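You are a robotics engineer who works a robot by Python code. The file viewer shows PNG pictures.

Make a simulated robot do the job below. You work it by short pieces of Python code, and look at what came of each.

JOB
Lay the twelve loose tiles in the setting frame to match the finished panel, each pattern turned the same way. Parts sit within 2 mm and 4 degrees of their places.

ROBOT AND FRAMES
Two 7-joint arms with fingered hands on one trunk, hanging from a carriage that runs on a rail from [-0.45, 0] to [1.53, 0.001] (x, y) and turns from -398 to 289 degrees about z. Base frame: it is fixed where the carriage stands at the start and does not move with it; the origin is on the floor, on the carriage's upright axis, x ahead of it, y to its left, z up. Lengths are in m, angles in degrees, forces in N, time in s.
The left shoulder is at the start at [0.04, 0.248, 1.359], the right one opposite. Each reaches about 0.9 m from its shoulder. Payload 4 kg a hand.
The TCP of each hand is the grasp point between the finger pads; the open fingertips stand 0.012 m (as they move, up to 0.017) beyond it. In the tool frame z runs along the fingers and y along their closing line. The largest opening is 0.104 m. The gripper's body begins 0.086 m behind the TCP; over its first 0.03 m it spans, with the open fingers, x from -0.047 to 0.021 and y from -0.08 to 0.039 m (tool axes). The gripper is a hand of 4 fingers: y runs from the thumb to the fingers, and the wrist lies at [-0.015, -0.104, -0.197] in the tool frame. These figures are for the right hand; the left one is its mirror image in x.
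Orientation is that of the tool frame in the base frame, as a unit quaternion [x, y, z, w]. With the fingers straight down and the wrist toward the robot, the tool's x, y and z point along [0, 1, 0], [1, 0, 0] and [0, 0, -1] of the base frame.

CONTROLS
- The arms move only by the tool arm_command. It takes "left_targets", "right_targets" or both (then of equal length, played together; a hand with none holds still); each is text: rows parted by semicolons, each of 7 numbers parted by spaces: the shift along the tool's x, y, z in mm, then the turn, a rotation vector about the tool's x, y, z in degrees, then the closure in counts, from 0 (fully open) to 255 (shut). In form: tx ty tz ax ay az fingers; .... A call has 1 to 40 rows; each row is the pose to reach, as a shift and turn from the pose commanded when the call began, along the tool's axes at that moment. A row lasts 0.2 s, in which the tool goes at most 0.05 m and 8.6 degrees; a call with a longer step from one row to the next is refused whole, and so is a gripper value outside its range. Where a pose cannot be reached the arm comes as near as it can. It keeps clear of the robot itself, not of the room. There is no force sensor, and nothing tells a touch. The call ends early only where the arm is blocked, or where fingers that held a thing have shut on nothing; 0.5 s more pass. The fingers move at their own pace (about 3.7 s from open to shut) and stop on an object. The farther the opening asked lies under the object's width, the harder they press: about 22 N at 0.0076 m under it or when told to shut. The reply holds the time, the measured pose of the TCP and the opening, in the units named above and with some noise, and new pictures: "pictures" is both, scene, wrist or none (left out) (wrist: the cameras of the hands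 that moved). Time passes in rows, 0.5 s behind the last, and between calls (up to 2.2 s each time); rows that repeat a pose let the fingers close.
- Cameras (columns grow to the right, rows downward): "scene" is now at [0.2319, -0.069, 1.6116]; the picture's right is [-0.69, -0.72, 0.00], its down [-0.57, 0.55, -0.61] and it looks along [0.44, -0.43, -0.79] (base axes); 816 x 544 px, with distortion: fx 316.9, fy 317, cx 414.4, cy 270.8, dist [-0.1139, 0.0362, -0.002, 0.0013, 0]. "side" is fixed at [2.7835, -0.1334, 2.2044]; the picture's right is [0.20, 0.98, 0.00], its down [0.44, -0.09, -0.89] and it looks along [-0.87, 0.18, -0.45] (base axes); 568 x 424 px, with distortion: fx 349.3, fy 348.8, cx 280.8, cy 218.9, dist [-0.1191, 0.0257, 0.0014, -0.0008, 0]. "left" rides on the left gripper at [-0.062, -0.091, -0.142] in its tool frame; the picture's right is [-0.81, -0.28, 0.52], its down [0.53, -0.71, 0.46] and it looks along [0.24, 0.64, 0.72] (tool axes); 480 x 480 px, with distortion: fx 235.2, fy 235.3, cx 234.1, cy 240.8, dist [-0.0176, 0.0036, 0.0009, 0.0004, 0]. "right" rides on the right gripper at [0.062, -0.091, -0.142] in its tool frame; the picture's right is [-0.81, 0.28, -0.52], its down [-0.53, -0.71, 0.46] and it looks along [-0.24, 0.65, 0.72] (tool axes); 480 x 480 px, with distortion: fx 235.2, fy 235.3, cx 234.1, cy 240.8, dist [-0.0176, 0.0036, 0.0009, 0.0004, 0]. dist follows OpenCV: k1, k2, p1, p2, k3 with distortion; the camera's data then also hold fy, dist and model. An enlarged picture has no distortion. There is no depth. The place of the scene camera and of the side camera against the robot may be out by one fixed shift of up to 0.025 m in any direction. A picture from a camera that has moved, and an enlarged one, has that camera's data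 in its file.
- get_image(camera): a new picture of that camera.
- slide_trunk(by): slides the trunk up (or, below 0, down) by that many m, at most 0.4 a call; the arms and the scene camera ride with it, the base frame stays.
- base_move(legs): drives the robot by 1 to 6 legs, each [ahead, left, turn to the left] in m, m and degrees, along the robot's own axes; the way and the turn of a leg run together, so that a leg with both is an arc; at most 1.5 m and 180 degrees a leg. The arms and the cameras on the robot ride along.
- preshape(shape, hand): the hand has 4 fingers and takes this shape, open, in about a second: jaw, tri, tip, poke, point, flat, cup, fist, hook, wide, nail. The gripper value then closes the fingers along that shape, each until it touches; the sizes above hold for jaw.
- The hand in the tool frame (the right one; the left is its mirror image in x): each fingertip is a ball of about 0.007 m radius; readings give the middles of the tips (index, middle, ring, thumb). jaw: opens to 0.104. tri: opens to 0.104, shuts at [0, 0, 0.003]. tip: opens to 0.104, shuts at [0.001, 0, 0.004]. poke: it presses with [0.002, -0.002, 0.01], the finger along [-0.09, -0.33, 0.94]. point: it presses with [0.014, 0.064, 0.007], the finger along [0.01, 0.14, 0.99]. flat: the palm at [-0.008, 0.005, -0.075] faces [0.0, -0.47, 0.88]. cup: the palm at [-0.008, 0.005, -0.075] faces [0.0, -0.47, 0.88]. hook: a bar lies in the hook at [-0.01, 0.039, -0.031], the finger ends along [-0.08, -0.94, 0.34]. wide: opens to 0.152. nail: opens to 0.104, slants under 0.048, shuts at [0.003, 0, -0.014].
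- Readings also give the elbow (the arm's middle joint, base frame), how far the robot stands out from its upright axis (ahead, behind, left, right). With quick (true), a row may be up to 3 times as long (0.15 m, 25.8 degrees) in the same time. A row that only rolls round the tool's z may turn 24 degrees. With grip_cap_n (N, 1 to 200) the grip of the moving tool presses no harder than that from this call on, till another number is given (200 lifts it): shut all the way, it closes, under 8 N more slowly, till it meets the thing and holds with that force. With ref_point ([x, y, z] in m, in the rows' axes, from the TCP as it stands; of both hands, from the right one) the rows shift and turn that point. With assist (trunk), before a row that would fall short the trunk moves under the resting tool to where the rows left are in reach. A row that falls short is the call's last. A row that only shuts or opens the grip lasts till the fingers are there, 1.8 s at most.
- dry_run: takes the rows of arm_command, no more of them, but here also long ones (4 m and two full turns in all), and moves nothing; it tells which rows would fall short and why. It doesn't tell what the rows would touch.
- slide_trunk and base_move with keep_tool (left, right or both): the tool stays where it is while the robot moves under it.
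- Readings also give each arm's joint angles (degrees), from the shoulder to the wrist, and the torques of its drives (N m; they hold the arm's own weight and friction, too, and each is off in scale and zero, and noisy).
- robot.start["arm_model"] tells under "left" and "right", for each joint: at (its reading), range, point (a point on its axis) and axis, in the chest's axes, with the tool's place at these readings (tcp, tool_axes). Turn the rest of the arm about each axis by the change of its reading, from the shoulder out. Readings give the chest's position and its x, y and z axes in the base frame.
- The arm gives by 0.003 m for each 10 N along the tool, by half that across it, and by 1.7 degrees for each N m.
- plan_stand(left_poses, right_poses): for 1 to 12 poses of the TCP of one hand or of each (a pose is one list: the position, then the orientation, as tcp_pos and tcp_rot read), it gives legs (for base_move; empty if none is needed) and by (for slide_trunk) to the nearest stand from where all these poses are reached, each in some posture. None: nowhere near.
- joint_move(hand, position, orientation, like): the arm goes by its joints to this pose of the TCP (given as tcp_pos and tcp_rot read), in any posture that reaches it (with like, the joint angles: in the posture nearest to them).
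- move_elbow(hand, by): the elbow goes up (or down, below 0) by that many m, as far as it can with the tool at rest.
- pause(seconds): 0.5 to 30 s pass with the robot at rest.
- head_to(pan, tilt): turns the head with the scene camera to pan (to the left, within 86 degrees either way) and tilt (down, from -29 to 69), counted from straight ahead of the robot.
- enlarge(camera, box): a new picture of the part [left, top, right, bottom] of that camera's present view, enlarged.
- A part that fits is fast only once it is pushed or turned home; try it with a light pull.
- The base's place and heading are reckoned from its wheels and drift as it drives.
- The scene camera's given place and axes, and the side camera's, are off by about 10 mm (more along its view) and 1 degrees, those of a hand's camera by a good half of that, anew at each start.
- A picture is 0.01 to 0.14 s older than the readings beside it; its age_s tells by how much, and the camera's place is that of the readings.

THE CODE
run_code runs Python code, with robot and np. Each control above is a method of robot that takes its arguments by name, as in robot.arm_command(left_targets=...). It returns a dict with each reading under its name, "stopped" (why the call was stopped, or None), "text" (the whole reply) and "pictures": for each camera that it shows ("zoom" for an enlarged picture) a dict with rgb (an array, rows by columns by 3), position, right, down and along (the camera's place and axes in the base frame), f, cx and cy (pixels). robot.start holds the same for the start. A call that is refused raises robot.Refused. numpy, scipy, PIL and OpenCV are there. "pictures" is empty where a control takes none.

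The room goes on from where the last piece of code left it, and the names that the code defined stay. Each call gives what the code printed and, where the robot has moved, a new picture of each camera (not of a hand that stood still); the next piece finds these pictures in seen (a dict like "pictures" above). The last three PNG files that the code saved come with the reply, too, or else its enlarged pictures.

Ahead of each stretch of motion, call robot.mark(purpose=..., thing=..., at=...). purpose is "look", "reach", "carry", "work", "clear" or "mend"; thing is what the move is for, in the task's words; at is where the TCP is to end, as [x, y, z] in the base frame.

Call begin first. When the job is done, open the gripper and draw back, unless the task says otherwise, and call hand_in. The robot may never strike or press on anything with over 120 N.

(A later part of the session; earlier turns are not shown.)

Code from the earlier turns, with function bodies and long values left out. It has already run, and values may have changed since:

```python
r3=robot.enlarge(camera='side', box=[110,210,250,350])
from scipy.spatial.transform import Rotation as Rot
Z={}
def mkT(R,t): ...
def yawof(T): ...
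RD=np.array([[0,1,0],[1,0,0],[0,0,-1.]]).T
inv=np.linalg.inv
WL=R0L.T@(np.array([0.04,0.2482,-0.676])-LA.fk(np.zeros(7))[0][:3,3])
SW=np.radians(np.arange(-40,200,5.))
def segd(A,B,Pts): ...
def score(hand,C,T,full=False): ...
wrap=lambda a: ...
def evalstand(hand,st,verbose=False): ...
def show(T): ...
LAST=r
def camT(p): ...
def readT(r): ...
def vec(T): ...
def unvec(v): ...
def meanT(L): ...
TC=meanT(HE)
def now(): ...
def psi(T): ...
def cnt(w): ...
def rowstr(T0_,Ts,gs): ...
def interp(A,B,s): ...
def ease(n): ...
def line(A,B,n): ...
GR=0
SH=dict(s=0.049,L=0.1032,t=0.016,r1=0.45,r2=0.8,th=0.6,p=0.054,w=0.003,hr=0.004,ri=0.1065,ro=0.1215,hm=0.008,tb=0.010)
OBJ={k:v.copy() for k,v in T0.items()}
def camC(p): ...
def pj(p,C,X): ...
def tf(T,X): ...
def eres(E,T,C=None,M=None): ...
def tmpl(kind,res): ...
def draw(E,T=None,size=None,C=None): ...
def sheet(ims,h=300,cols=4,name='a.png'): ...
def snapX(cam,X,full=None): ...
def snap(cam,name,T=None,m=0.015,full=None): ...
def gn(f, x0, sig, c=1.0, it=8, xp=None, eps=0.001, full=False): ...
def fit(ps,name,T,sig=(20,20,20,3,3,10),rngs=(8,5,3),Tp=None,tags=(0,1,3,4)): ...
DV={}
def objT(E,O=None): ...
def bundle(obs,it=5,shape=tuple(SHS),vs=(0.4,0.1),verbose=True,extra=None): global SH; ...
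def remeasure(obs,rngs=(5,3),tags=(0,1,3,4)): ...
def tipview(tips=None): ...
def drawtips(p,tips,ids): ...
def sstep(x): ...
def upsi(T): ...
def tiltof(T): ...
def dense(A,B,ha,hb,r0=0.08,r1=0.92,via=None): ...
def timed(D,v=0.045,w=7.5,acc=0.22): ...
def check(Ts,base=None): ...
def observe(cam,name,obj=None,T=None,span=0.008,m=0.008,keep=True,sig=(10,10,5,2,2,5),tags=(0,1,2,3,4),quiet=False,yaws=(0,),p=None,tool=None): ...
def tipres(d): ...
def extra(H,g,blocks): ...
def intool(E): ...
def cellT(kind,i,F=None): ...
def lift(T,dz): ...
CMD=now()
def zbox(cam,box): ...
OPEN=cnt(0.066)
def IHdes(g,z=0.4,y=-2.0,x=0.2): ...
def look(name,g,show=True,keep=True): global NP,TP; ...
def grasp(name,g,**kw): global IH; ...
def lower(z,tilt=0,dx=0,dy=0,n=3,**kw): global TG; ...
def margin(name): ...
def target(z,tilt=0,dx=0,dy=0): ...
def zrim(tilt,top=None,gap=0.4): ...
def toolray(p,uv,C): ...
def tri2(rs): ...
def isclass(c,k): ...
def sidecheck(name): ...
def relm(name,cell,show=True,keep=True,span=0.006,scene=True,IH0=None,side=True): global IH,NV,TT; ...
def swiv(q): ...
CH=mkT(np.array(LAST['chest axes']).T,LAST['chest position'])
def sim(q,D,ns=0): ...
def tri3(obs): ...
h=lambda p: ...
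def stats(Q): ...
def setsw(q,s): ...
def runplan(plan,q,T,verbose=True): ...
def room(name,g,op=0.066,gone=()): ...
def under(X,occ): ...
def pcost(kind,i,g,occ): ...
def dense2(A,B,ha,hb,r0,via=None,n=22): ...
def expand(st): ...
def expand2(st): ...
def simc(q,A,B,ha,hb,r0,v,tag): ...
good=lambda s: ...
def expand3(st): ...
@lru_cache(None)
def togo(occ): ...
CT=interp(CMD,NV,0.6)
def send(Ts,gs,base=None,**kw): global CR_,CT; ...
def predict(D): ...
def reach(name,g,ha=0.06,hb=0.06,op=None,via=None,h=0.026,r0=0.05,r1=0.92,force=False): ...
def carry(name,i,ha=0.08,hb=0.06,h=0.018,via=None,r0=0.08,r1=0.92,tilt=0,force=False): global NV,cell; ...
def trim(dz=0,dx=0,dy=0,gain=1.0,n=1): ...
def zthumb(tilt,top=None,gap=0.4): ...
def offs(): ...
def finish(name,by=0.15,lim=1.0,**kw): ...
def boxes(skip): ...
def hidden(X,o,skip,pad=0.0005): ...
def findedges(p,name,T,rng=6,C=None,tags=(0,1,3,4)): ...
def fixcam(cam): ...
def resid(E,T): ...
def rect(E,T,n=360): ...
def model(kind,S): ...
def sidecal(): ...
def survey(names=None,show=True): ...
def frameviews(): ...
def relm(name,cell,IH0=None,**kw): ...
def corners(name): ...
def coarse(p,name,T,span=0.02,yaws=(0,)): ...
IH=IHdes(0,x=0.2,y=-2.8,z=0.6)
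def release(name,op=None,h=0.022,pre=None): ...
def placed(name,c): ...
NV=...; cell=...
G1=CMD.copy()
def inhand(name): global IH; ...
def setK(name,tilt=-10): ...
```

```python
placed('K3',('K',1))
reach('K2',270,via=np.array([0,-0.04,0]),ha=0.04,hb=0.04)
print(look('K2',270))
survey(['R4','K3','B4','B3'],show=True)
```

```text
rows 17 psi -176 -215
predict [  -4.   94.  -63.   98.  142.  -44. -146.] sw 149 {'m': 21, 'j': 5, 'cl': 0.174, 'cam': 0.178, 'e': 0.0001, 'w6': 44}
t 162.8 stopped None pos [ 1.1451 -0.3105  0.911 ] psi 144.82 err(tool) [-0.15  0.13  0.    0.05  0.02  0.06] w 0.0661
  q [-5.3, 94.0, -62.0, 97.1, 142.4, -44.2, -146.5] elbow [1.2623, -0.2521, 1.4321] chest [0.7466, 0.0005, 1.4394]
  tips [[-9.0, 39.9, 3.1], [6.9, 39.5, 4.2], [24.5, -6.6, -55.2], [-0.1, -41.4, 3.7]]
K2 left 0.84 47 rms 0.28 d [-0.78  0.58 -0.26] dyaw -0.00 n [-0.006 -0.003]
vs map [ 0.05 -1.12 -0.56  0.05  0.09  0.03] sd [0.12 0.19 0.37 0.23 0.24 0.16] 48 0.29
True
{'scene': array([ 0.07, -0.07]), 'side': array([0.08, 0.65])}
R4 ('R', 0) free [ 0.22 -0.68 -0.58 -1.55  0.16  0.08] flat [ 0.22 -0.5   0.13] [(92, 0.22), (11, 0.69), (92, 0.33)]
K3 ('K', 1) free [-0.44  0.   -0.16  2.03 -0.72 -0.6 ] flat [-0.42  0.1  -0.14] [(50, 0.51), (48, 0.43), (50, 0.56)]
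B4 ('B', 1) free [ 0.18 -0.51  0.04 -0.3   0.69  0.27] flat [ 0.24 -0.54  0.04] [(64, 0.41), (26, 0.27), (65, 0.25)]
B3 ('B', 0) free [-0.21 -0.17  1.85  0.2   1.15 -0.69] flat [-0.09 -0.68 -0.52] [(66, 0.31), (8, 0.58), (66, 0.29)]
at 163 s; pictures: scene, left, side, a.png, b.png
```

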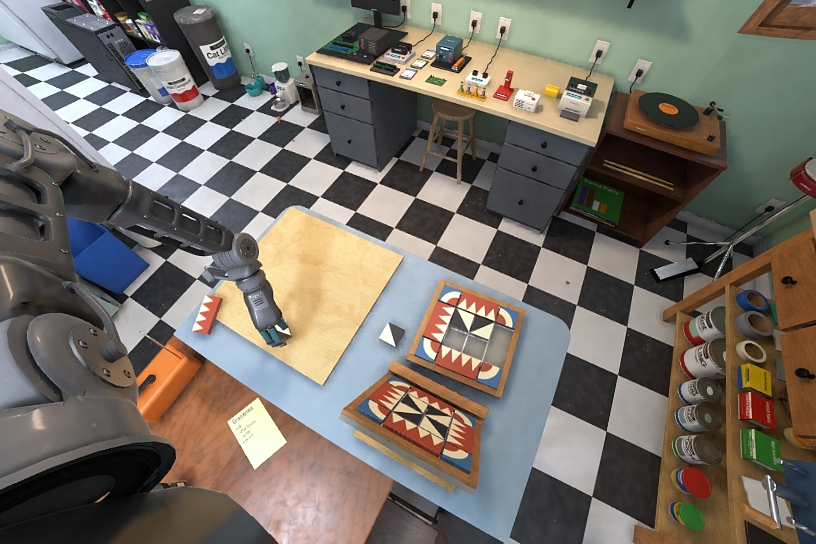

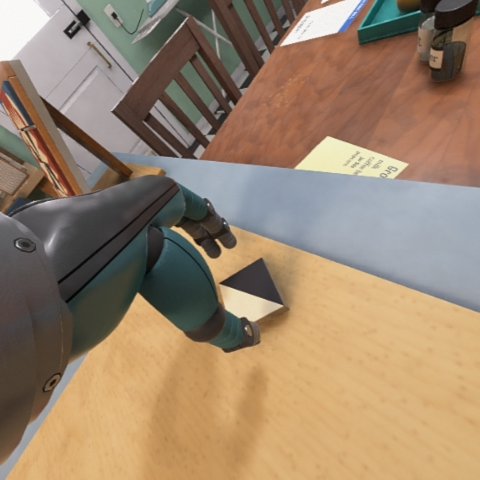

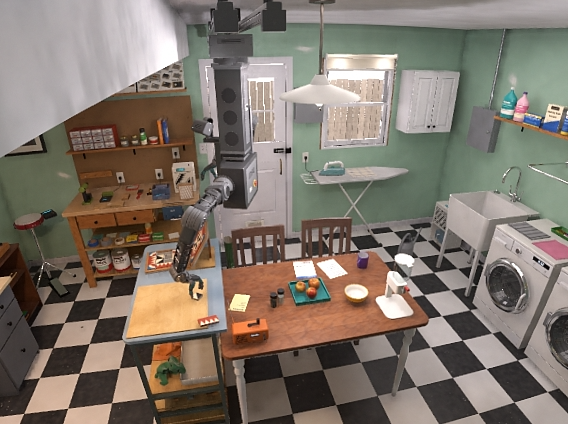

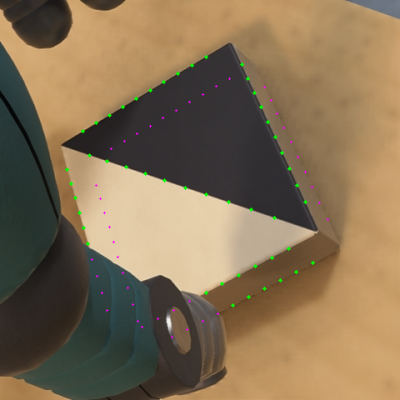

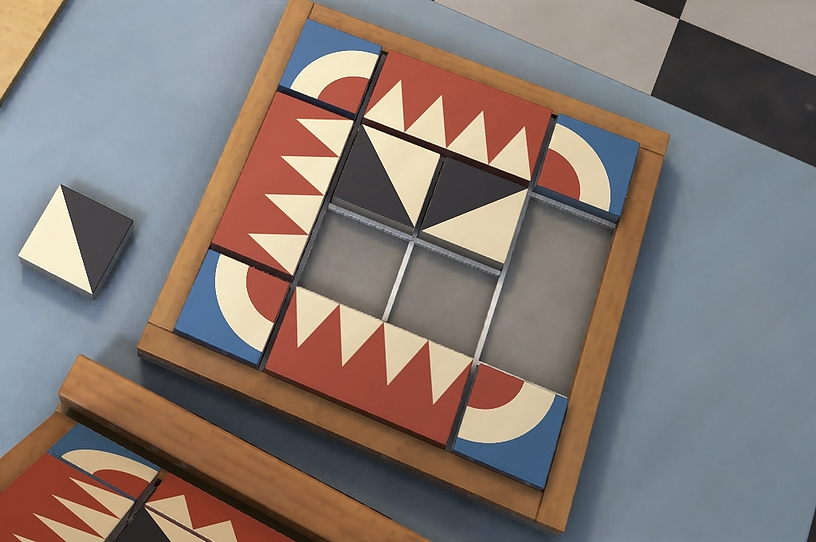

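```python
grasp('K2',270,x=0.1,y=-2.5,z=0.6)
carry('K2',3,tilt=-10,h=0.022,via=np.array([0,-0.04,0]))
pre=setK('K2')
if max(abs(pre[0]),abs(pre[1]),abs(pre[3]))<1.0 and -3.4<pre[2]<-1:
    ok=release('K2',pre=pre);corners('K2')
```

```text
t 165.9 stopped None pos [ 1.1464 -0.3089  0.8843] psi 144.78 err(tool) [-2.12 -1.23  0.37 -0.05  0.02  0.13] w 0.0446
  q [-5.3, 89.1, -61.6, 92.7, 139.7, -44.7, -145.8] elbow [1.2642, -0.2542, 1.4101] chest [0.7466, 0.0005, 1.4394]
  tips [[-9.0, 27.2, 3.7], [9.4, 27.9, 4.2], [25.3, -7.2, -63.1], [0.1, -32.2, 3.4]]
in tool [-0.   -2.94 -0.17] normal [-0.11  0.07] yaw 0.23 36 0.37
rows 16 psi -215 -176
predict [ 30.  39. -57.  88.  61. -54. -32.] sw 64 {'m': 23, 'j': 5, 'cl': 0.164, 'cam': 0.136, 'e': 0.0001, 'w6': 43}
t 169.5 stopped None pos [ 0.7315 -0.5063  0.9107] psi -176.17 err(tool) [-0.71 -0.74 -0.44 -0.28 -0.15  0.07] w 0.0443
  q [31.3, 40.0, -58.6, 87.5, 63.0, -52.9, -31.6] elbow [1.0866, -0.3344, 1.2205] chest [0.7466, 0.0006, 1.4392]
  tips [[-7.9, 29.0, 3.7], [9.4, 27.9, 4.2], [24.8, -3.8, -66.2], [0.1, -32.2, 3.4]]
landmarks 933 rms 0.27 frame pts 127 vision-reading [ 1.02  0.37  0.92 -0.02  0.06  0.05] sd [0.04 0.04 0.06 0.05 0.04 0.02] scene [ 0.08 -0.12] 83 side [0.13 0.66] 67
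hand only  [ 0.46 -1.54 21.26  9.55  0.62 -0.34]
tile-cell  [ 0.54 -1.62 21.05  9.38  0.64 -0.32] sd [0.08 0.13 0.24 0.26 0.31 0.15] [(43, 0.29), (44, 0.55), (41, 0.43)]
in tool [ 0.23 -2.74  0.16] normal [ 0.42 -0.25] yaw 0.1  off in tool axes [  0.45  -1.93 -21.02]
  corner thumb  x-1 off x,y [ 0.55 -0.41] height 25.57
  corner thumb  x+1 off x,y [ 0.54 -0.19] height 24.99
  corner finger x-1 off x,y [ 0.23 -1.08] height 17.48
  corner finger x+1 off x,y [ 0.23 -0.85] height 16.90
aim [ 0.   -2.66  9.13 10.   -0.   -0.  ]
t 170.7 stopped None pos [ 0.729  -0.507   0.8987] psi -175.59 err(tool) [ 0.04  1.07 -1.12  0.21  0.05 -0.25] w 0.0443
  q [31.1, 38.7, -59.2, 86.0, 60.9, -52.2, -30.8] elbow [1.0799, -0.3313, 1.214] chest [0.7466, 0.0006, 1.4392]
  tips [[-7.9, 29.0, 3.7], [9.4, 27.9, 4.2], [24.8, -3.8, -66.2], [0.1, -32.2, 3.4]]
landmarks 906 rms 0.29 frame pts 119 vision-reading [ 0.15 -0.5   0.8  -0.01 -0.08  0.05] sd [0.03 0.03 0.06 0.05 0.04 0.02] scene [ 0.08 -0.2 ] 82 side [0.13 0.66] 67
hand only  [ 0.1  -3.18  9.58 10.41  0.04  0.18]
tile-cell  [ 0.1  -3.17  9.67 10.4   0.06  0.2 ] sd [0.08 0.13 0.25 0.27 0.31 0.15] [(41, 0.26), (40, 0.46), (43, 0.21)]
in tool [ 0.15 -2.91 -0.13] normal [ 0.47 -0.04] yaw -0.01  off in tool axes [  0.16   1.36 -10.08]
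  corner thumb  x-1 off x,y [-0.    1.18] height 14.39
  corner thumb  x+1 off x,y [-0.01  1.  ] height 14.36
  corner finger x-1 off x,y [0.16 0.36] height 5.43
  corner finger x+1 off x,y [0.16 0.18] height 5.40
arm miss [ 0.19  0.57 -0.32  0.2  -0.03 -0.2 ] thumb limit 6.523031988756439
pre [-0.08 -0.22 -3.02 -0.21]
t 173.4 stopped None pos [ 0.7297 -0.5067  0.9177] psi -176.08 err(tool) [-0.23  0.04 -0.74  0.06  0.01  0.23] w 0.0661
  q [31.7, 40.1, -58.6, 88.9, 61.3, -54.2, -29.9] elbow [1.0904, -0.3336, 1.2198] chest [0.7466, 0.0006, 1.4392]
  tips [[-8.6, 40.3, 4.6], [9.0, 40.5, 3.9], [25.0, -6.5, -56.5], [0.6, -40.9, 2.9]]
landmarks 962 rms 0.26 frame pts 138 vision-reading [ 0.67 -0.46  1.07 -0.04  0.03  0.04] sd [0.04 0.04 0.06 0.05 0.04 0.02] scene [ 0.05 -0.13] 80 side [0.14 0.65] 68
hand only  [ 0.53 -0.16 -0.09 -0.08  0.25 -0.01]
tile-cell  [ 0.57 -0.23 -0.24 -0.12  0.15 -0.04] sd [0.07 0.07 0.21 0.32 0.32 0.14] [(43, 0.31), (43, 0.46), (47, 0.3)]
in tool [ 0.02  0.09 28.45] normal [  0.57 -10.52] yaw 0.22  off in tool axes [0.57 0.27 0.2 ]
release shift of underside (tool axes) [ 0.52 -0.2   7.12]
SEATED
  corner thumb  x-1 off x,y [0.55 0.24] height -0.22
  corner thumb  x+1 off x,y [0.55 0.28] height -0.36
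  corner finger x-1 off x,y [0.51 0.24] height -0.12
  corner finger x+1 off x,y [0.51 0.28] height -0.26
at 173 s; pictures: scene, left, side, g.png, a.png
```

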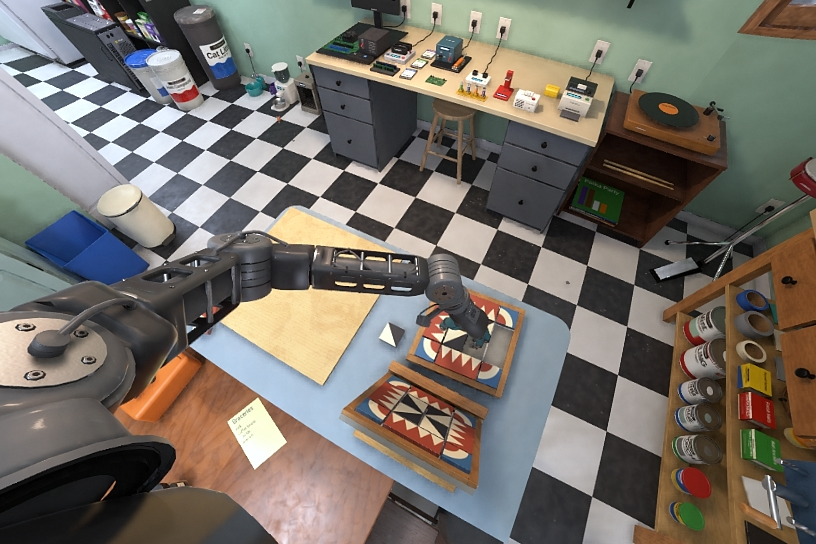

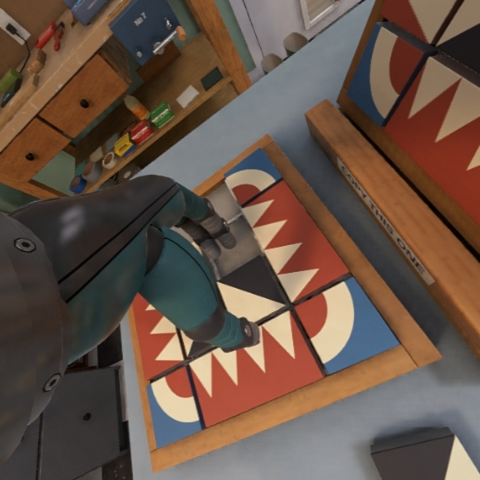

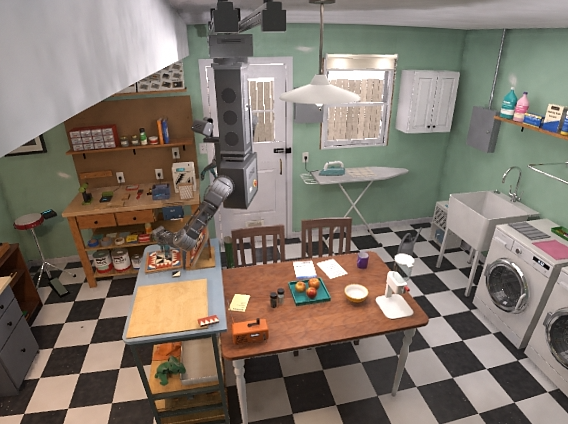

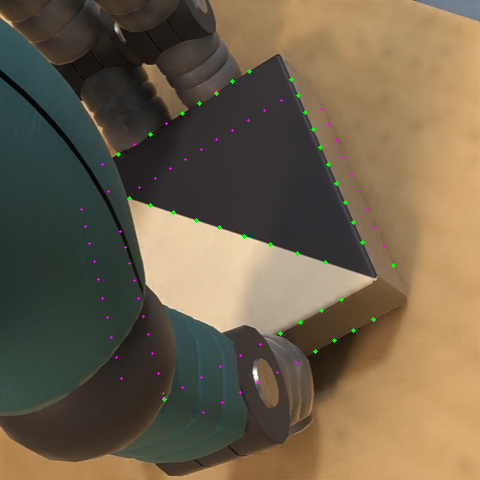

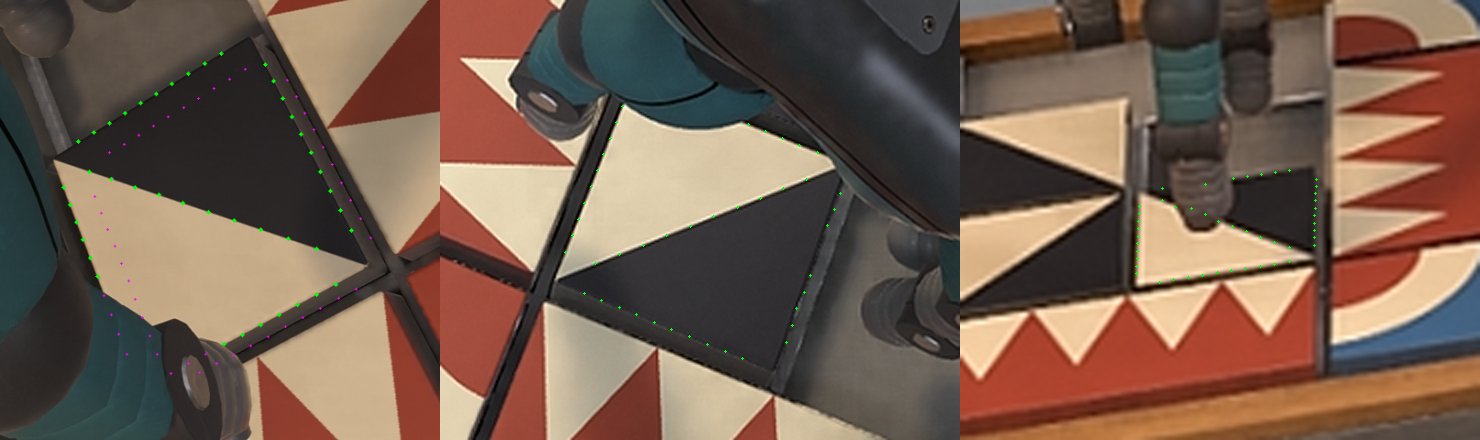

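```python
placed('K2',('K',3))
reach('K4',180,ha=0.03,hb=0.06,op=0.061,h=0.03)
assert look('K4',180,False)
grasp('K4',180,x=0.1,y=-1.3,z=0.6)
cell=cellT('K',0);NV=cell@inv(IH)
for ha in (0.10,0.14):
    D=dense(CT,target(22,-10)@inv(IH),ha,0.04,0.3,0.92)
    o=[]
    for T in D[::25]:
        X=tf(inv(OBJ['F'])@T,np.array([[0,0.036,0.012],[0,0.023,0.0145]]));o.append(np.round([X[0,0]*1e3,X[0,2]*1e3]).tolist())
    print(ha,o)
```

```text
rows 9 psi -176 -180
predict [ 11.  66. -52. 101.  92. -34. -61.] sw 93 {'m': 37, 'j': 4, 'cl': 0.167, 'cam': 0.128, 'e': 0.0001, 'w6': 34}
t 175.5 stopped None pos [ 0.8839 -0.4486  0.9056] psi 179.89 err(tool) [ 1.77 -0.75  0.5   0.11 -0.15  0.12] w 0.061
  q [12.2, 66.5, -53.0, 100.7, 93.4, -34.2, -62.3] elbow [1.2148, -0.2742, 1.296] chest [0.7466, 0.0006, 1.4396]
  tips [[-8.1, 37.1, 3.8], [8.9, 37.6, 3.3], [25.0, -6.5, -56.5], [0.2, -39.5, 3.2]]
K4 left 0.79 43 rms 0.12 d [ 0.67 -1.02 -0.95] dyaw 0.02 n [0.    0.005]
vs map [ 0.78 -0.97 -0.75 -0.07 -0.09 -0.  ] sd [0.2  0.12 0.38 0.24 0.23 0.17] 43 0.14
t 178.4 stopped None pos [ 0.8848 -0.4453  0.8756] psi 179.96 err(tool) [-2.43  0.26 -0.09  0.17  0.13  0.06] w 0.045
  q [11.2, 62.9, -53.5, 96.1, 93.4, -33.1, -65.9] elbow [1.2062, -0.2704, 1.2752] chest [0.7466, 0.0005, 1.4396]
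  tips [[-7.8, 29.2, 4.0], [8.3, 29.6, 3.7], [24.9, -7.3, -62.6], [-0.8, -32.4, 2.5]]
in tool [ 0.19 -1.69  0.32] normal [ 0.47 -0.12] yaw 0.31 39 0.35
0.1 [[144.0, -12.0], [143.0, 6.0], [139.0, 22.0], [131.0, 36.0], [118.0, 47.0], [102.0, 55.0], [83.0, 60.0], [62.0, 62.0], [39.0, 61.0], [16.0, 59.0], [-5.0, 55.0], [-24.0, 50.0], [-39.0, 44.0], [-51.0, 38.0], [-59.0, 31.0], [-63.0, 24.0]]
0.14 [[144.0, -12.0], [143.0, 14.0], [139.0, 35.0], [131.0, 53.0], [118.0, 67.0], [102.0, 76.0], [83.0, 80.0], [62.0, 81.0], [39.0, 78.0], [16.0, 72.0], [-5.0, 65.0], [-24.0, 56.0], [-39.0, 48.0], [-51.0, 39.0], [-59.0, 32.0], [-63.0, 24.0]]
at 178 s; pictures: scene, left, side, g.png
```

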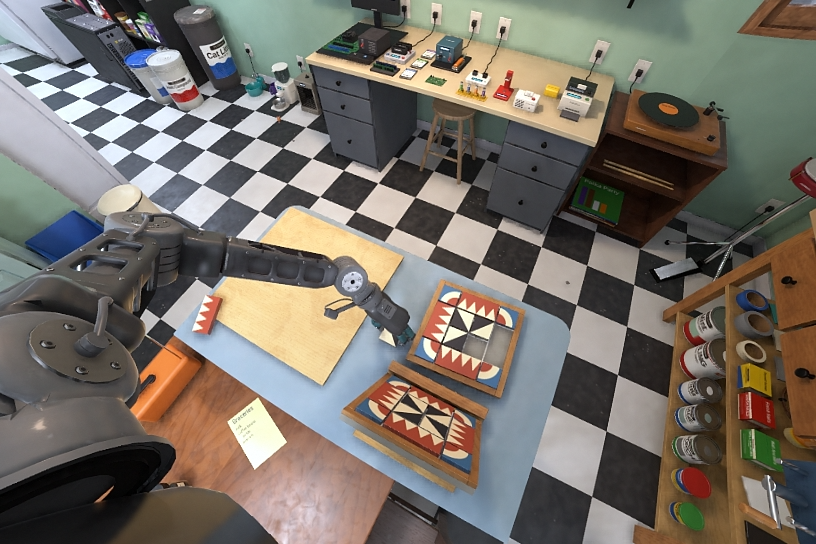

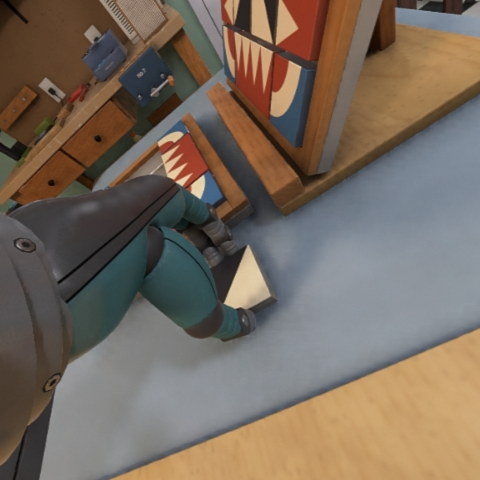

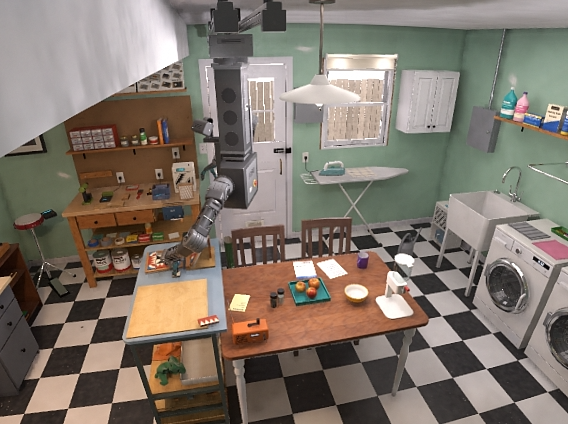

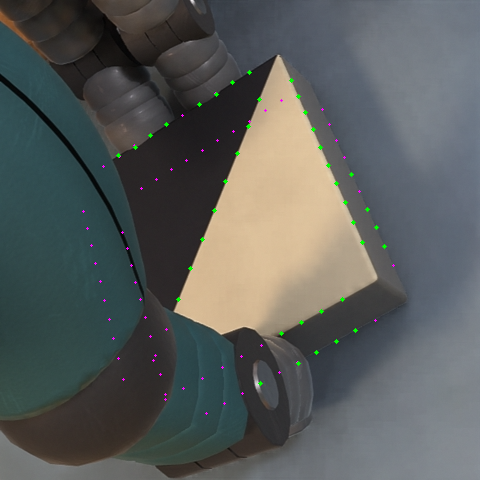

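```python
carry('K4',0,ha=0.10,hb=0.04,tilt=-10,h=0.022,r0=0.3)
pre=setK('K4')
if max(abs(pre[0]),abs(pre[1]),abs(pre[3]))<1.0 and -3.4<pre[2]<-1:
    ok=release('K4',pre=(pre[0]-0.15,)+pre[1:]);corners('K4')
```

```text
rows 11 psi -180 -176
predict [ 36.  32. -61.  82.  59. -54. -28.] sw 61 {'m': 38, 'j': 4, 'cl': 0.153, 'cam': 0.126, 'e': 0.0001, 'w6': 33}
t 181.1 stopped None pos [ 0.678  -0.5112  0.9105] psi -176.21 err(tool) [ 0.51  0.25  0.23  0.05 -0.05  0.04] w 0.0449
  q [34.9, 32.0, -60.4, 82.0, 58.8, -54.6, -28.6] elbow [1.0424, -0.3471, 1.2099] chest [0.7466, 0.0006, 1.4396]
  tips [[-7.8, 29.2, 4.0], [8.3, 29.6, 3.7], [25.5, -5.0, -66.0], [-0.8, -32.4, 2.5]]
landmarks 1080 rms 0.27 frame pts 75 vision-reading [-0.56 -0.09  0.43 -0.05  0.02  0.04] sd [0.04 0.04 0.06 0.05 0.04 0.02] scene [ 0.12 -0.22] 67 side [0.18 0.65] 69
hand only  [-2.1  -0.22 20.49 -1.21 -9.46 -0.58]
tile-cell  [-1.94 -0.13 20.88 -1.17 -9.72 -0.49] sd [0.17 0.1  0.28 0.44 0.27 0.21] [(33, 0.3), (45, 0.45), (41, 0.48)]
in tool [ 0.36 -1.66  0.59] normal [-0.78 -0.4 ] yaw 0.0  off in tool axes [  0.28  -1.76 -20.9 ]
  corner thumb  x-1 off x,y [ 0.6  -0.29] height 24.78
  corner thumb  x+1 off x,y [0.59 0.22] height 25.76
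  corner finger x-1 off x,y [ 0.26 -1.  ] height 16.40
  corner finger x+1 off x,y [ 0.25 -0.49] height 17.38
aim [ -2.66  -0.     9.13  -0.   -10.    -0.  ]
t 182.2 stopped None pos [ 0.6766 -0.5107  0.8996] psi -175.66 err(tool) [ 0.13  0.58 -1.38  0.15  0.17 -0.21] w 0.0445
  q [34.8, 30.7, -60.4, 79.2, 59.5, -54.3, -29.3] elbow [1.0346, -0.347, 1.2064] chest [0.7466, 0.0005, 1.4396]
  tips [[-9.2, 28.7, 4.2], [9.1, 29.2, 4.7], [25.3, -4.1, -66.2], [-0.8, -32.4, 2.5]]
landmarks 1010 rms 0.27 frame pts 71 vision-reading [ 0.65 -1.14  0.65 -0.01 -0.13 -0.  ] sd [0.04 0.04 0.06 0.05 0.04 0.02] scene [ 0.09 -0.14] 63 side [0.18 0.66] 69
hand only  [ -2.59  -0.83   9.74   0.88 -10.27   0.43]
tile-cell  [ -2.58  -0.84   9.8    0.83 -10.31   0.46] sd [0.14 0.08 0.23 0.34 0.25 0.2 ] [(39, 0.18), (48, 0.39), (40, 0.54)]
in tool [ 0.41 -1.29  0.68] normal [ 0.13 -0.23] yaw 0.19  off in tool axes [  0.7    0.75 -10.12]
  corner thumb  x-1 off x,y [0.47 0.75] height 14.81
  corner thumb  x+1 off x,y [0.46 0.29] height 14.13
  corner finger x-1 off x,y [ 0.8  -0.05] height 5.92
  corner finger x+1 off x,y [ 0.79 -0.51] height 5.24
arm miss [ 0.78 -0.56 -0.74  0.14  0.04 -0.21] thumb limit 5.61224909213563
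pre [-0.63  0.33 -3.18 -0.39]
t 184.9 stopped None pos [ 0.6771 -0.5105  0.9192] psi -176.24 err(tool) [-0.06  0.17 -1.29 -0.01  0.07  0.19] w 0.0666
  q [35.4, 31.9, -59.9, 82.4, 59.5, -56.3, -28.0] elbow [1.0404, -0.3463, 1.2147] chest [0.7466, 0.0004, 1.4396]
  tips [[-9.2, 40.2, 4.2], [8.9, 39.7, 3.8], [24.3, -7.0, -55.9], [0.1, -41.0, 3.3]]
landmarks 1082 rms 0.25 frame pts 80 vision-reading [ 0.15  0.29  1.17 -0.05  0.03 -0.11] sd [0.05 0.05 0.07 0.05 0.04 0.02] scene [ 0.22 -0.13] 71 side [0.2  0.65] 69
hand only  [-0.42 -0.37 -1.1   0.4   0.65 -0.32]
tile-cell  [-0.21 -0.18 -0.37  0.79  0.07 -0.3 ] sd [0.07 0.09 0.24 0.57 0.32 0.19] [(38, 0.2), (43, 0.23), (42, 0.49)]
in tool [ 0.73  0.86 29.8 ] normal [  0.18 -10.49] yaw -0.03  off in tool axes [0.19 0.27 0.33]
release shift of underside (tool axes) [ 0.13 -0.23  7.21]
SEATED
  corner thumb  x-1 off x,y [0.13 0.09] height -0.06
  corner thumb  x+1 off x,y [0.12 0.36] height -0.75
  corner finger x-1 off x,y [-0.14  0.09] height 0.00
  corner finger x+1 off x,y [-0.14  0.36] height -0.68
at 185 s; pictures: scene, left, side, a.png
```

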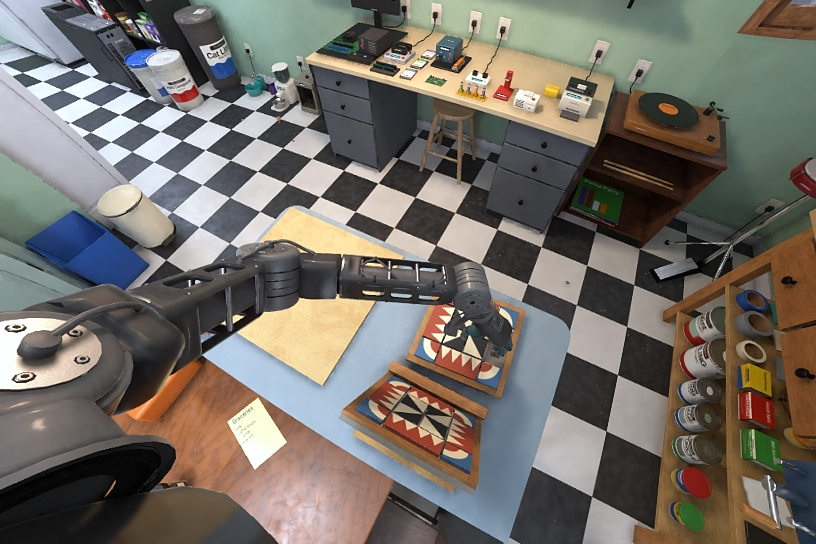

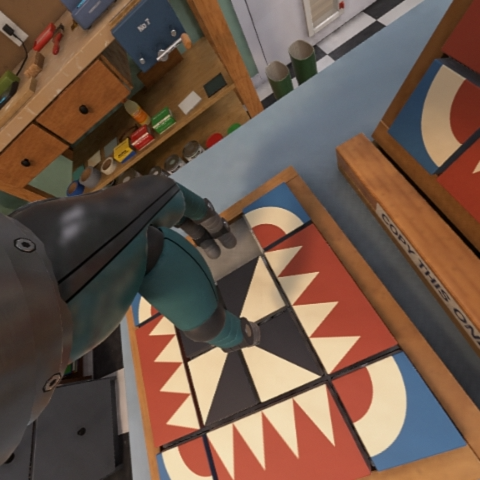

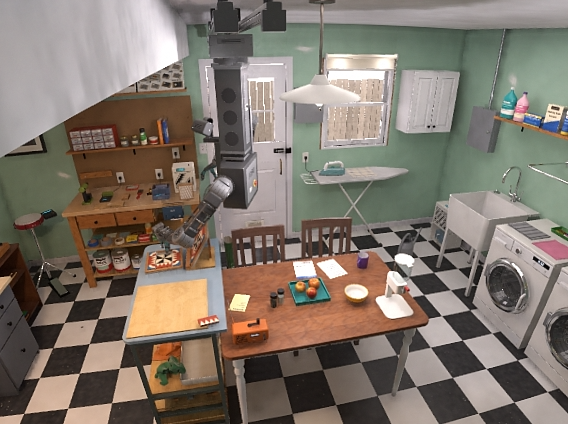

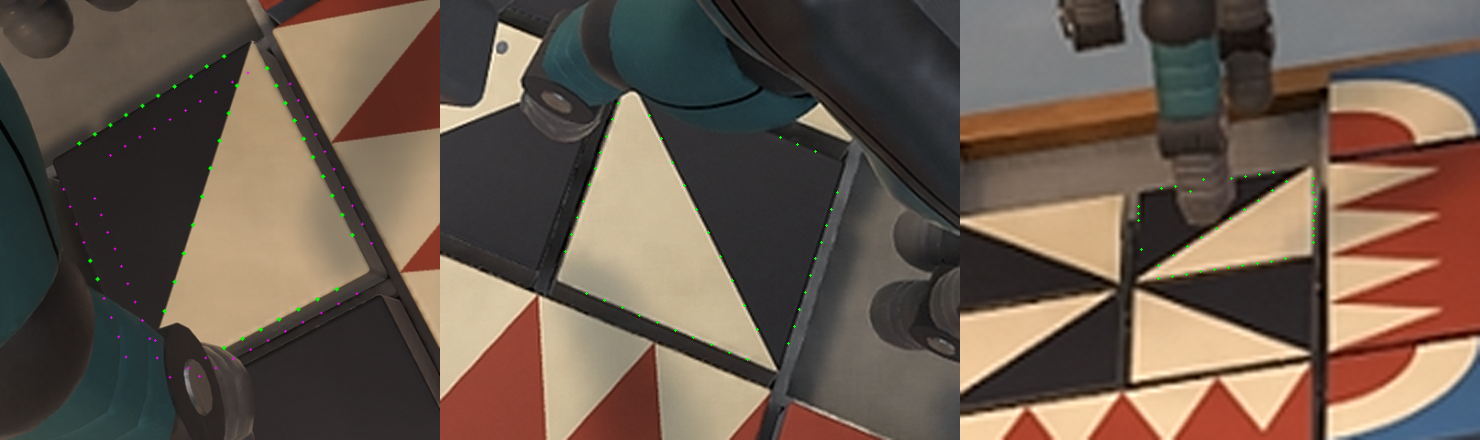

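```python
placed('K4',('K',0))
p0=dict(robot.start['pictures']['scene']);p0.update(f=731.7,cx=571.8,cy=371.7,cam='scene',dv=DV['scene',0]);p1=dict(r3['pictures']['zoom']);p1['cam']='side'
tipA=tri3([(p0,(18,133)),(p1,(431,259))]);baseA=tri3([(p0,(71,233)),(p1,(447,330))]);print(tipA,baseA,pj(p0,camC(p0),tipA),pj(p1,camC(p1),tipA))
G=OBJ['R1']@inv(IHdes(90));print('tcp',G[:3,3],'cam',tf(G,TC[:3,3]),'wrist',tf(G,WL),'thumb',tf(G,[0,-.05,0]))
for nm,X in (('cam',tf(G,TC[:3,3])),('wrist',tf(G,WL)),('thumb',tf(G,[0,-.05,0]))): print(nm,segd(tipA,baseA,X[None]))
q=np.array(LAST['left_joint angles']);pre=G@unvec([0,0,-26,0,0,0])
for v in (0.1,0.05,0,-0.1):
    for s in (None,50,40,30):
        Q=sim(q if s is None else setsw(q,s),dense(CT,pre,.04,.04,.05,via=np.array([0,v,0]))[::7]);print(v,s,np.round(Q[-1][0]),swiv(Q[-1][0]),stats(Q),np.round(Q[-1][2][3],2))
Ts=timed(dense(CT,pre,.04,.04,.05));print(robot.dry_run(left_targets=rowstr(CT,Ts,[GR]*len(Ts)))['text'])
```

```text
[ 1.3643 -0.139   1.0097] [ 1.3664 -0.1229  0.842 ] [[ 17.3989 133.2448]] [[430.5497 259.0394]]
tcp [ 1.3604 -0.2513  0.8845] cam [ 1.4269 -0.1431  1.0116] wrist [ 1.4635 -0.2027  1.077 ] thumb [ 1.4079 -0.2359  0.8823]
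cam [0.0628]
wrist [0.1357]
thumb [0.1165]
0.1 None [ 109.  133. -147.   64.  -40.   66.   36.] 121 {'m': 0, 'j': 3, 'cl': 0.123, 'cam': 0.06, 'e': 0.0443, 'w6': 0} [ 1.26 -0.04  1.35]
0.1 50 [ 109.  133. -147.   64.  -40.   66.   36.] 121 {'m': 0, 'j': 3, 'cl': 0.123, 'cam': 0.06, 'e': 0.0164, 'w6': 0} [ 1.26 -0.04  1.34]
0.1 40 [ -55.   33.   51.   64.  108.  -80. -134.] 87 {'m': 0, 'j': 1, 'cl': 0.109, 'cam': 0.06, 'e': 0.0291, 'w6': 22} [ 1.22 -0.01  1.27]
0.1 30 [ -55.   33.   51.   64.  108.  -80. -134.] 87 {'m': 0, 'j': 1, 'cl': 0.084, 'cam': 0.06, 'e': 0.0199, 'w6': 39} [ 1.22 -0.01  1.27]
0.05 None [  -6.   88. -103.   64.   49.   69.   -6.] 202 {'m': 20, 'j': 4, 'cl': 0.143, 'cam': 0.078, 'e': 0.0001, 'w6': 1} [ 1.27 -0.23  1.4 ]
0.05 50 [  14.   87. -124.   64.   51.   70.   -7.] 204 {'m': 20, 'j': 4, 'cl': 0.133, 'cam': 0.078, 'e': 0.0001, 'w6': 1} [ 1.27 -0.23  1.4 ]
0.05 40 [ -56.   34.   49.   64.  110.  -79. -135.] 90 {'m': 0, 'j': 1, 'cl': 0.109, 'cam': 0.078, 'e': 0.0169, 'w6': 21} [ 1.22 -0.01  1.28]
0.05 30 [ -56.   34.   49.   64.  110.  -79. -135.] 90 {'m': 0, 'j': 1, 'cl': 0.084, 'cam': 0.078, 'e': 0.0093, 'w6': 43} [ 1.22 -0.01  1.28]
0 None [ 109.  133. -147.   64.  140.  -66. -144.] 121 {'m': 0, 'j': 3, 'cl': 0.154, 'cam': 0.098, 'e': 0.0344, 'w6': 5} [ 1.26 -0.04  1.35]
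0 50 [ 109.  133. -147.   64.  140.  -66. -144.] 121 {'m': 0, 'j': 3, 'cl': 0.133, 'cam': 0.098, 'e': 0.0344, 'w6': 3} [ 1.26 -0.04  1.35]
0 40 [ -58.   35.   47.   64.  113.  -77. -135.] 93 {'m': 0, 'j': 1, 'cl': 0.109, 'cam': 0.098, 'e': 0.0098, 'w6': 23} [ 1.23 -0.01  1.29]
0 30 [ -58.   35.   47.   64.  113.  -77. -135.] 93 {'m': 0, 'j': 1, 'cl': 0.084, 'cam': 0.098, 'e': 0.0018, 'w6': 48} [ 1.23 -0.01  1.29]
-0.1 None [ 109.  133. -147.   64.  140.  -66. -144.] 121 {'m': 0, 'j': 3, 'cl': 0.154, 'cam': 0.14, 'e': 0.0372, 'w6': 12} [ 1.26 -0.04  1.34]
-0.1 50 [ 109.  133. -147.   64.  140.  -66. -144.] 121 {'m': 0, 'j': 3, 'cl': 0.133, 'cam': 0.14, 'e': 0.0372, 'w6': 11} [ 1.26 -0.04  1.34]
-0.1 40 [ -61.   38.   44.   64.  119.  -74. -137.] 100 {'m': 0, 'j': 1, 'cl': 0.109, 'cam': 0.14, 'e': 0.0014, 'w6': 36} [ 1.24 -0.01  1.3 ]
-0.1 30 [ -55.   34.   50.   64.  109.  -79. -134.] 89 {'m': 7, 'j': 1, 'cl': 0.084, 'cam': 0.14, 'e': 0.0001, 'w6': 55} [ 1.22 -0.01  1.28]
every row is in reach
left fingertips at the last pose, as now bent (base frame): [[1.32, -0.252, 0.905], [1.325, -0.269, 0.907], [1.375, -0.26, 0.967], [1.4, -0.235, 0.903]]
at 185 s; pictures: scene, side
```

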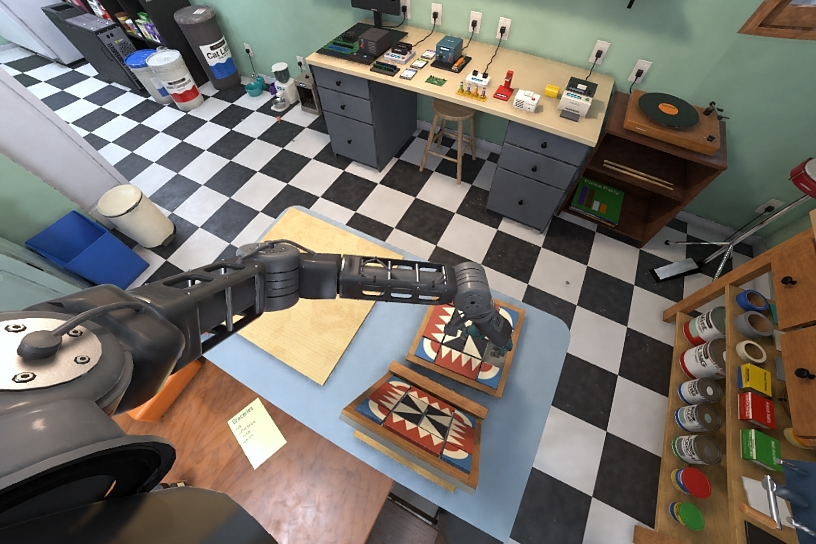

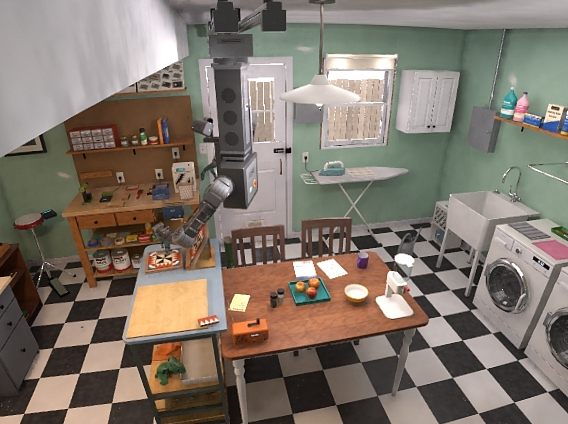

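```python
def bez(A,B,P,r0=0.05,r1=0.9):
    s=np.linspace(0,1,400)[:,None];P=[A[:3,3]]+[np.array(p) for p in P]+[B[:3,3]];n=len(P)-1
    from math import comb
    X=sum(comb(n,i)*(1-s)**(n-i)*s**i*P[i] for i in range(n+1))
    u=sstep((s[:,0]-r0)/(r1-r0));ta,tb=tiltof(A),tiltof(B);pa,pb=upsi(A),upsi(B)
    R=(Rot.from_rotvec(ta+(tb-ta)*u[:,None])*Rot.from_euler('z',(pa+(pb-pa)*u)[:,None],degrees=True)).as_matrix()@RD
    return [mkT(r,x) for r,x in zip(R,X)]
def aerial(D): return [round(float(segd(tipA,baseA,np.array([tf(T,X) for T in D]))[0]),3) for X in (TC[:3,3],WL,[0,0,-0.1])]
D=bez(CT,pre,[CT[:3,3]+[0.01,0,0.05],(1.0,-0.6,0.97),(1.44,-0.52,0.97),(1.365,-0.26,0.96)])
Ts=timed(D);print(len(Ts),aerial(D));assert aerial(D)[0]>0.06 and check(Ts,CT)
robot.mark(purpose='reach',thing='red border tile',at=[float(x) for x in G[:3,3]])
r=send(Ts,OPEN,base=CT)
print(look('R1',90))
Q=sim(np.array(LAST['left_joint angles']),line(now(),G,6));P=Q[-1][2];print(stats(Q),'forearm-aerial',segd(P[3],P[5],tipA[None]))
survey(['K1','K2','K3','K4','R4','B3'],show=False)
```

```text
24 [0.068, 0.148, 0.093]
t 191.1 stopped None pos [ 1.3601 -0.2468  0.909 ] psi -161.88 err(tool) [-0.7  -0.04  1.13 -0.04  0.12 -0.09] w 0.0666
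  q [114.2, 137.5, -142.6, 63.6, 130.0, -69.5, -140.5] elbow [1.2522, -0.0255, 1.3223] chest [0.7467, -0.001, 1.4393]
  tips [[-9.2, 40.2, 4.2], [8.9, 39.7, 3.8], [24.3, -7.0, -55.9], [0.1, -41.0, 3.3]]
R1 left 0.69 64 rms 0.10 d [0.58 0.36 0.2 ] dyaw -0.07 n [0.004 0.16 ]
vs map [ 0.16 -0.69  0.34  0.26  0.04 -0.13] sd [0.08 0.14 0.27 0.21 0.25 0.15] 64 0.16
True
{'m': 0, 'j': 3, 'cl': 0.321, 'cam': 0.557, 'e': 0.0001, 'w6': 69} forearm-aerial [0.1276]
{'scene': array([ 0.1 , -0.08]), 'side': array([0.12, 0.69])}
K1 ('K', 2) free [ 0.55  0.32 -0.07  0.27  0.2  -0.  ] flat [ 0.56  0.47 -0.04] [(49, 0.38), (44, 0.3), (46, 0.28)]
K2 ('K', 3) free [ 0.23 -0.11  0.8  -2.5   0.1  -0.48] flat [ 0.53 -0.15 -0.01] [(48, 0.37), (46, 0.43), (48, 0.37)]
K3 ('K', 1) free [-0.4   0.07 -0.16  1.79 -0.57 -0.51] flat [-0.38  0.15 -0.1 ] [(50, 0.5), (49, 0.46), (50, 0.54)]
K4 ('K', 0) free [-0.19 -0.16 -0.32  0.68  0.27 -0.27] flat [-0.17 -0.08 -0.12] [(50, 0.15), (44, 0.12), (50, 0.22)]
R4 ('R', 0) free [ 0.18 -0.43 -0.2  -0.05 -0.18  0.18] flat [ 0.19 -0.4   0.15] [(92, 0.18), (70, 0.34), (92, 0.2)]
B3 ('B', 0) free [-0.09 -0.79 -0.39 -0.26  0.44 -0.52] flat [-0.12 -0.72 -0.49] [(66, 0.3), (66, 0.33), (66, 0.3)]
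at 191 s; pictures: scene, left, side, a.png
```

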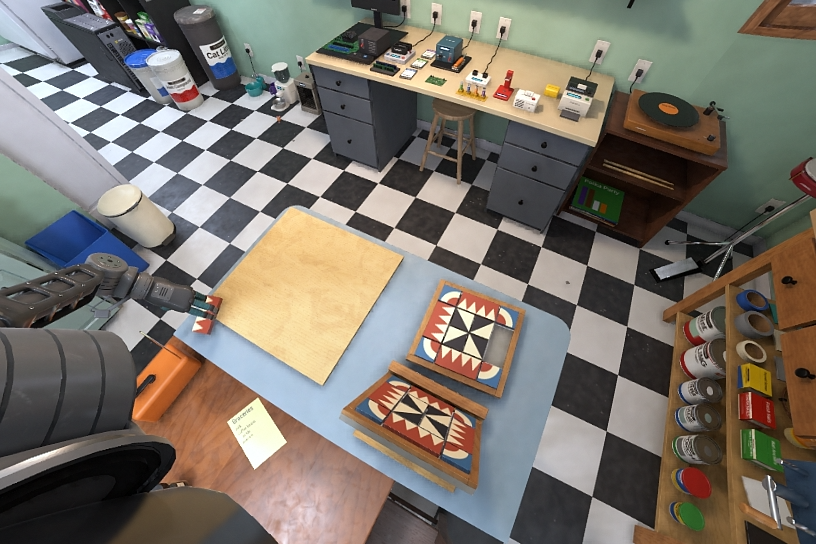

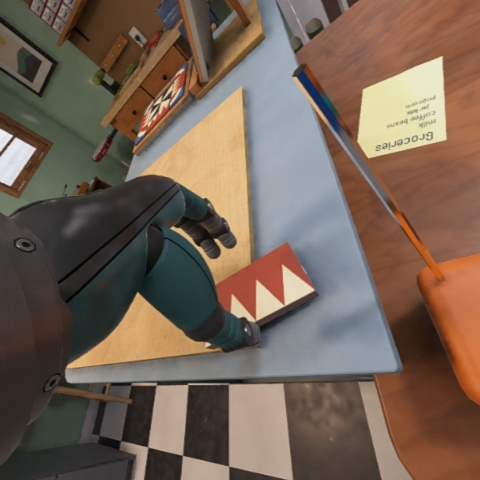

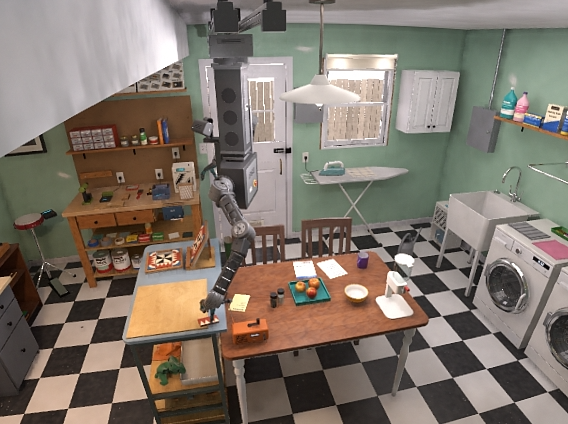

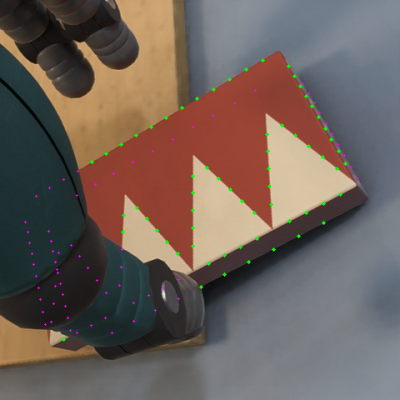

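```python
G=TP@inv(IHdes(90,x=0.1,y=-2.3,z=0.9))
qq,m,cl,E=score('left',CH,G,True);print([(int(np.degrees(s)),int(mm)) for s,mm in zip(SW,m[3]) if mm>0])
assert check(line(NP,G,4),NP)
grasp('R1',90,x=0.1,y=-2.3,z=0.9)
cell=cellT('R',1);NV=cell@inv(IH);Gh=target(21,-5)@inv(IH)
D=bez(CT,Gh,[CT[:3,3]+[0.002,-0.002,0.055],(1.43,-0.48,0.965),(1.0,-0.6,0.965),Gh[:3,3]+[0.005,0,0.045]],0.12,0.9)
print(aerial(D));predict(D);Ts=timed(D);print(len(Ts),check(Ts,CT))
```

```text
[(85, 1), (90, 2), (95, 4), (100, 6), (105, 3), (110, 0)]
t 194.1 stopped None pos [ 1.3602 -0.2509  0.8855] psi -161.89 err(tool) [-0.3   0.48 -0.23  0.15  0.03 -0.21] w 0.0442
  q [122.0, 138.1, -144.3, 57.2, 125.3, -71.9, -141.6] elbow [1.241, -0.0332, 1.2953] chest [0.7466, -0.001, 1.4396]
  tips [[-9.4, 28.0, 4.9], [9.3, 28.4, 3.6], [25.6, -6.6, -62.9], [-0.3, -32.2, 2.4]]
in tool [-0.35 -2.23  0.92] normal [ 0.47 -0.02] yaw 0.4 57 0.1
[0.064, 0.137, 0.099]
predict [  85.   15. -143.   70.  158.  -11.  -63.] sw 136 {'m': 0, 'j': 3, 'cl': 0.23, 'cam': 0.162, 'e': 0.0729, 'w6': 10}
left hand would fall short: row 11, 12, 13, 14, 15, 16, 17, 18, 19, 20, 21, 22, 23, 24, 25 (row 11: joint 2, 3 at its end (1 is at the shoulder); short by 0.008 m and 0.0 degrees; another posture of the arm reaches the last pose; with assist the robot looks for a place from which the rows are in reach)
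left fingertips at the last pose, as now bent (base frame): [[0.599, -0.535, 0.904], [0.6, -0.553, 0.904], [0.63, -0.567, 0.974], [0.659, -0.54, 0.91]]
25 False
at 194 s; pictures: scene, left, side, g.png
```

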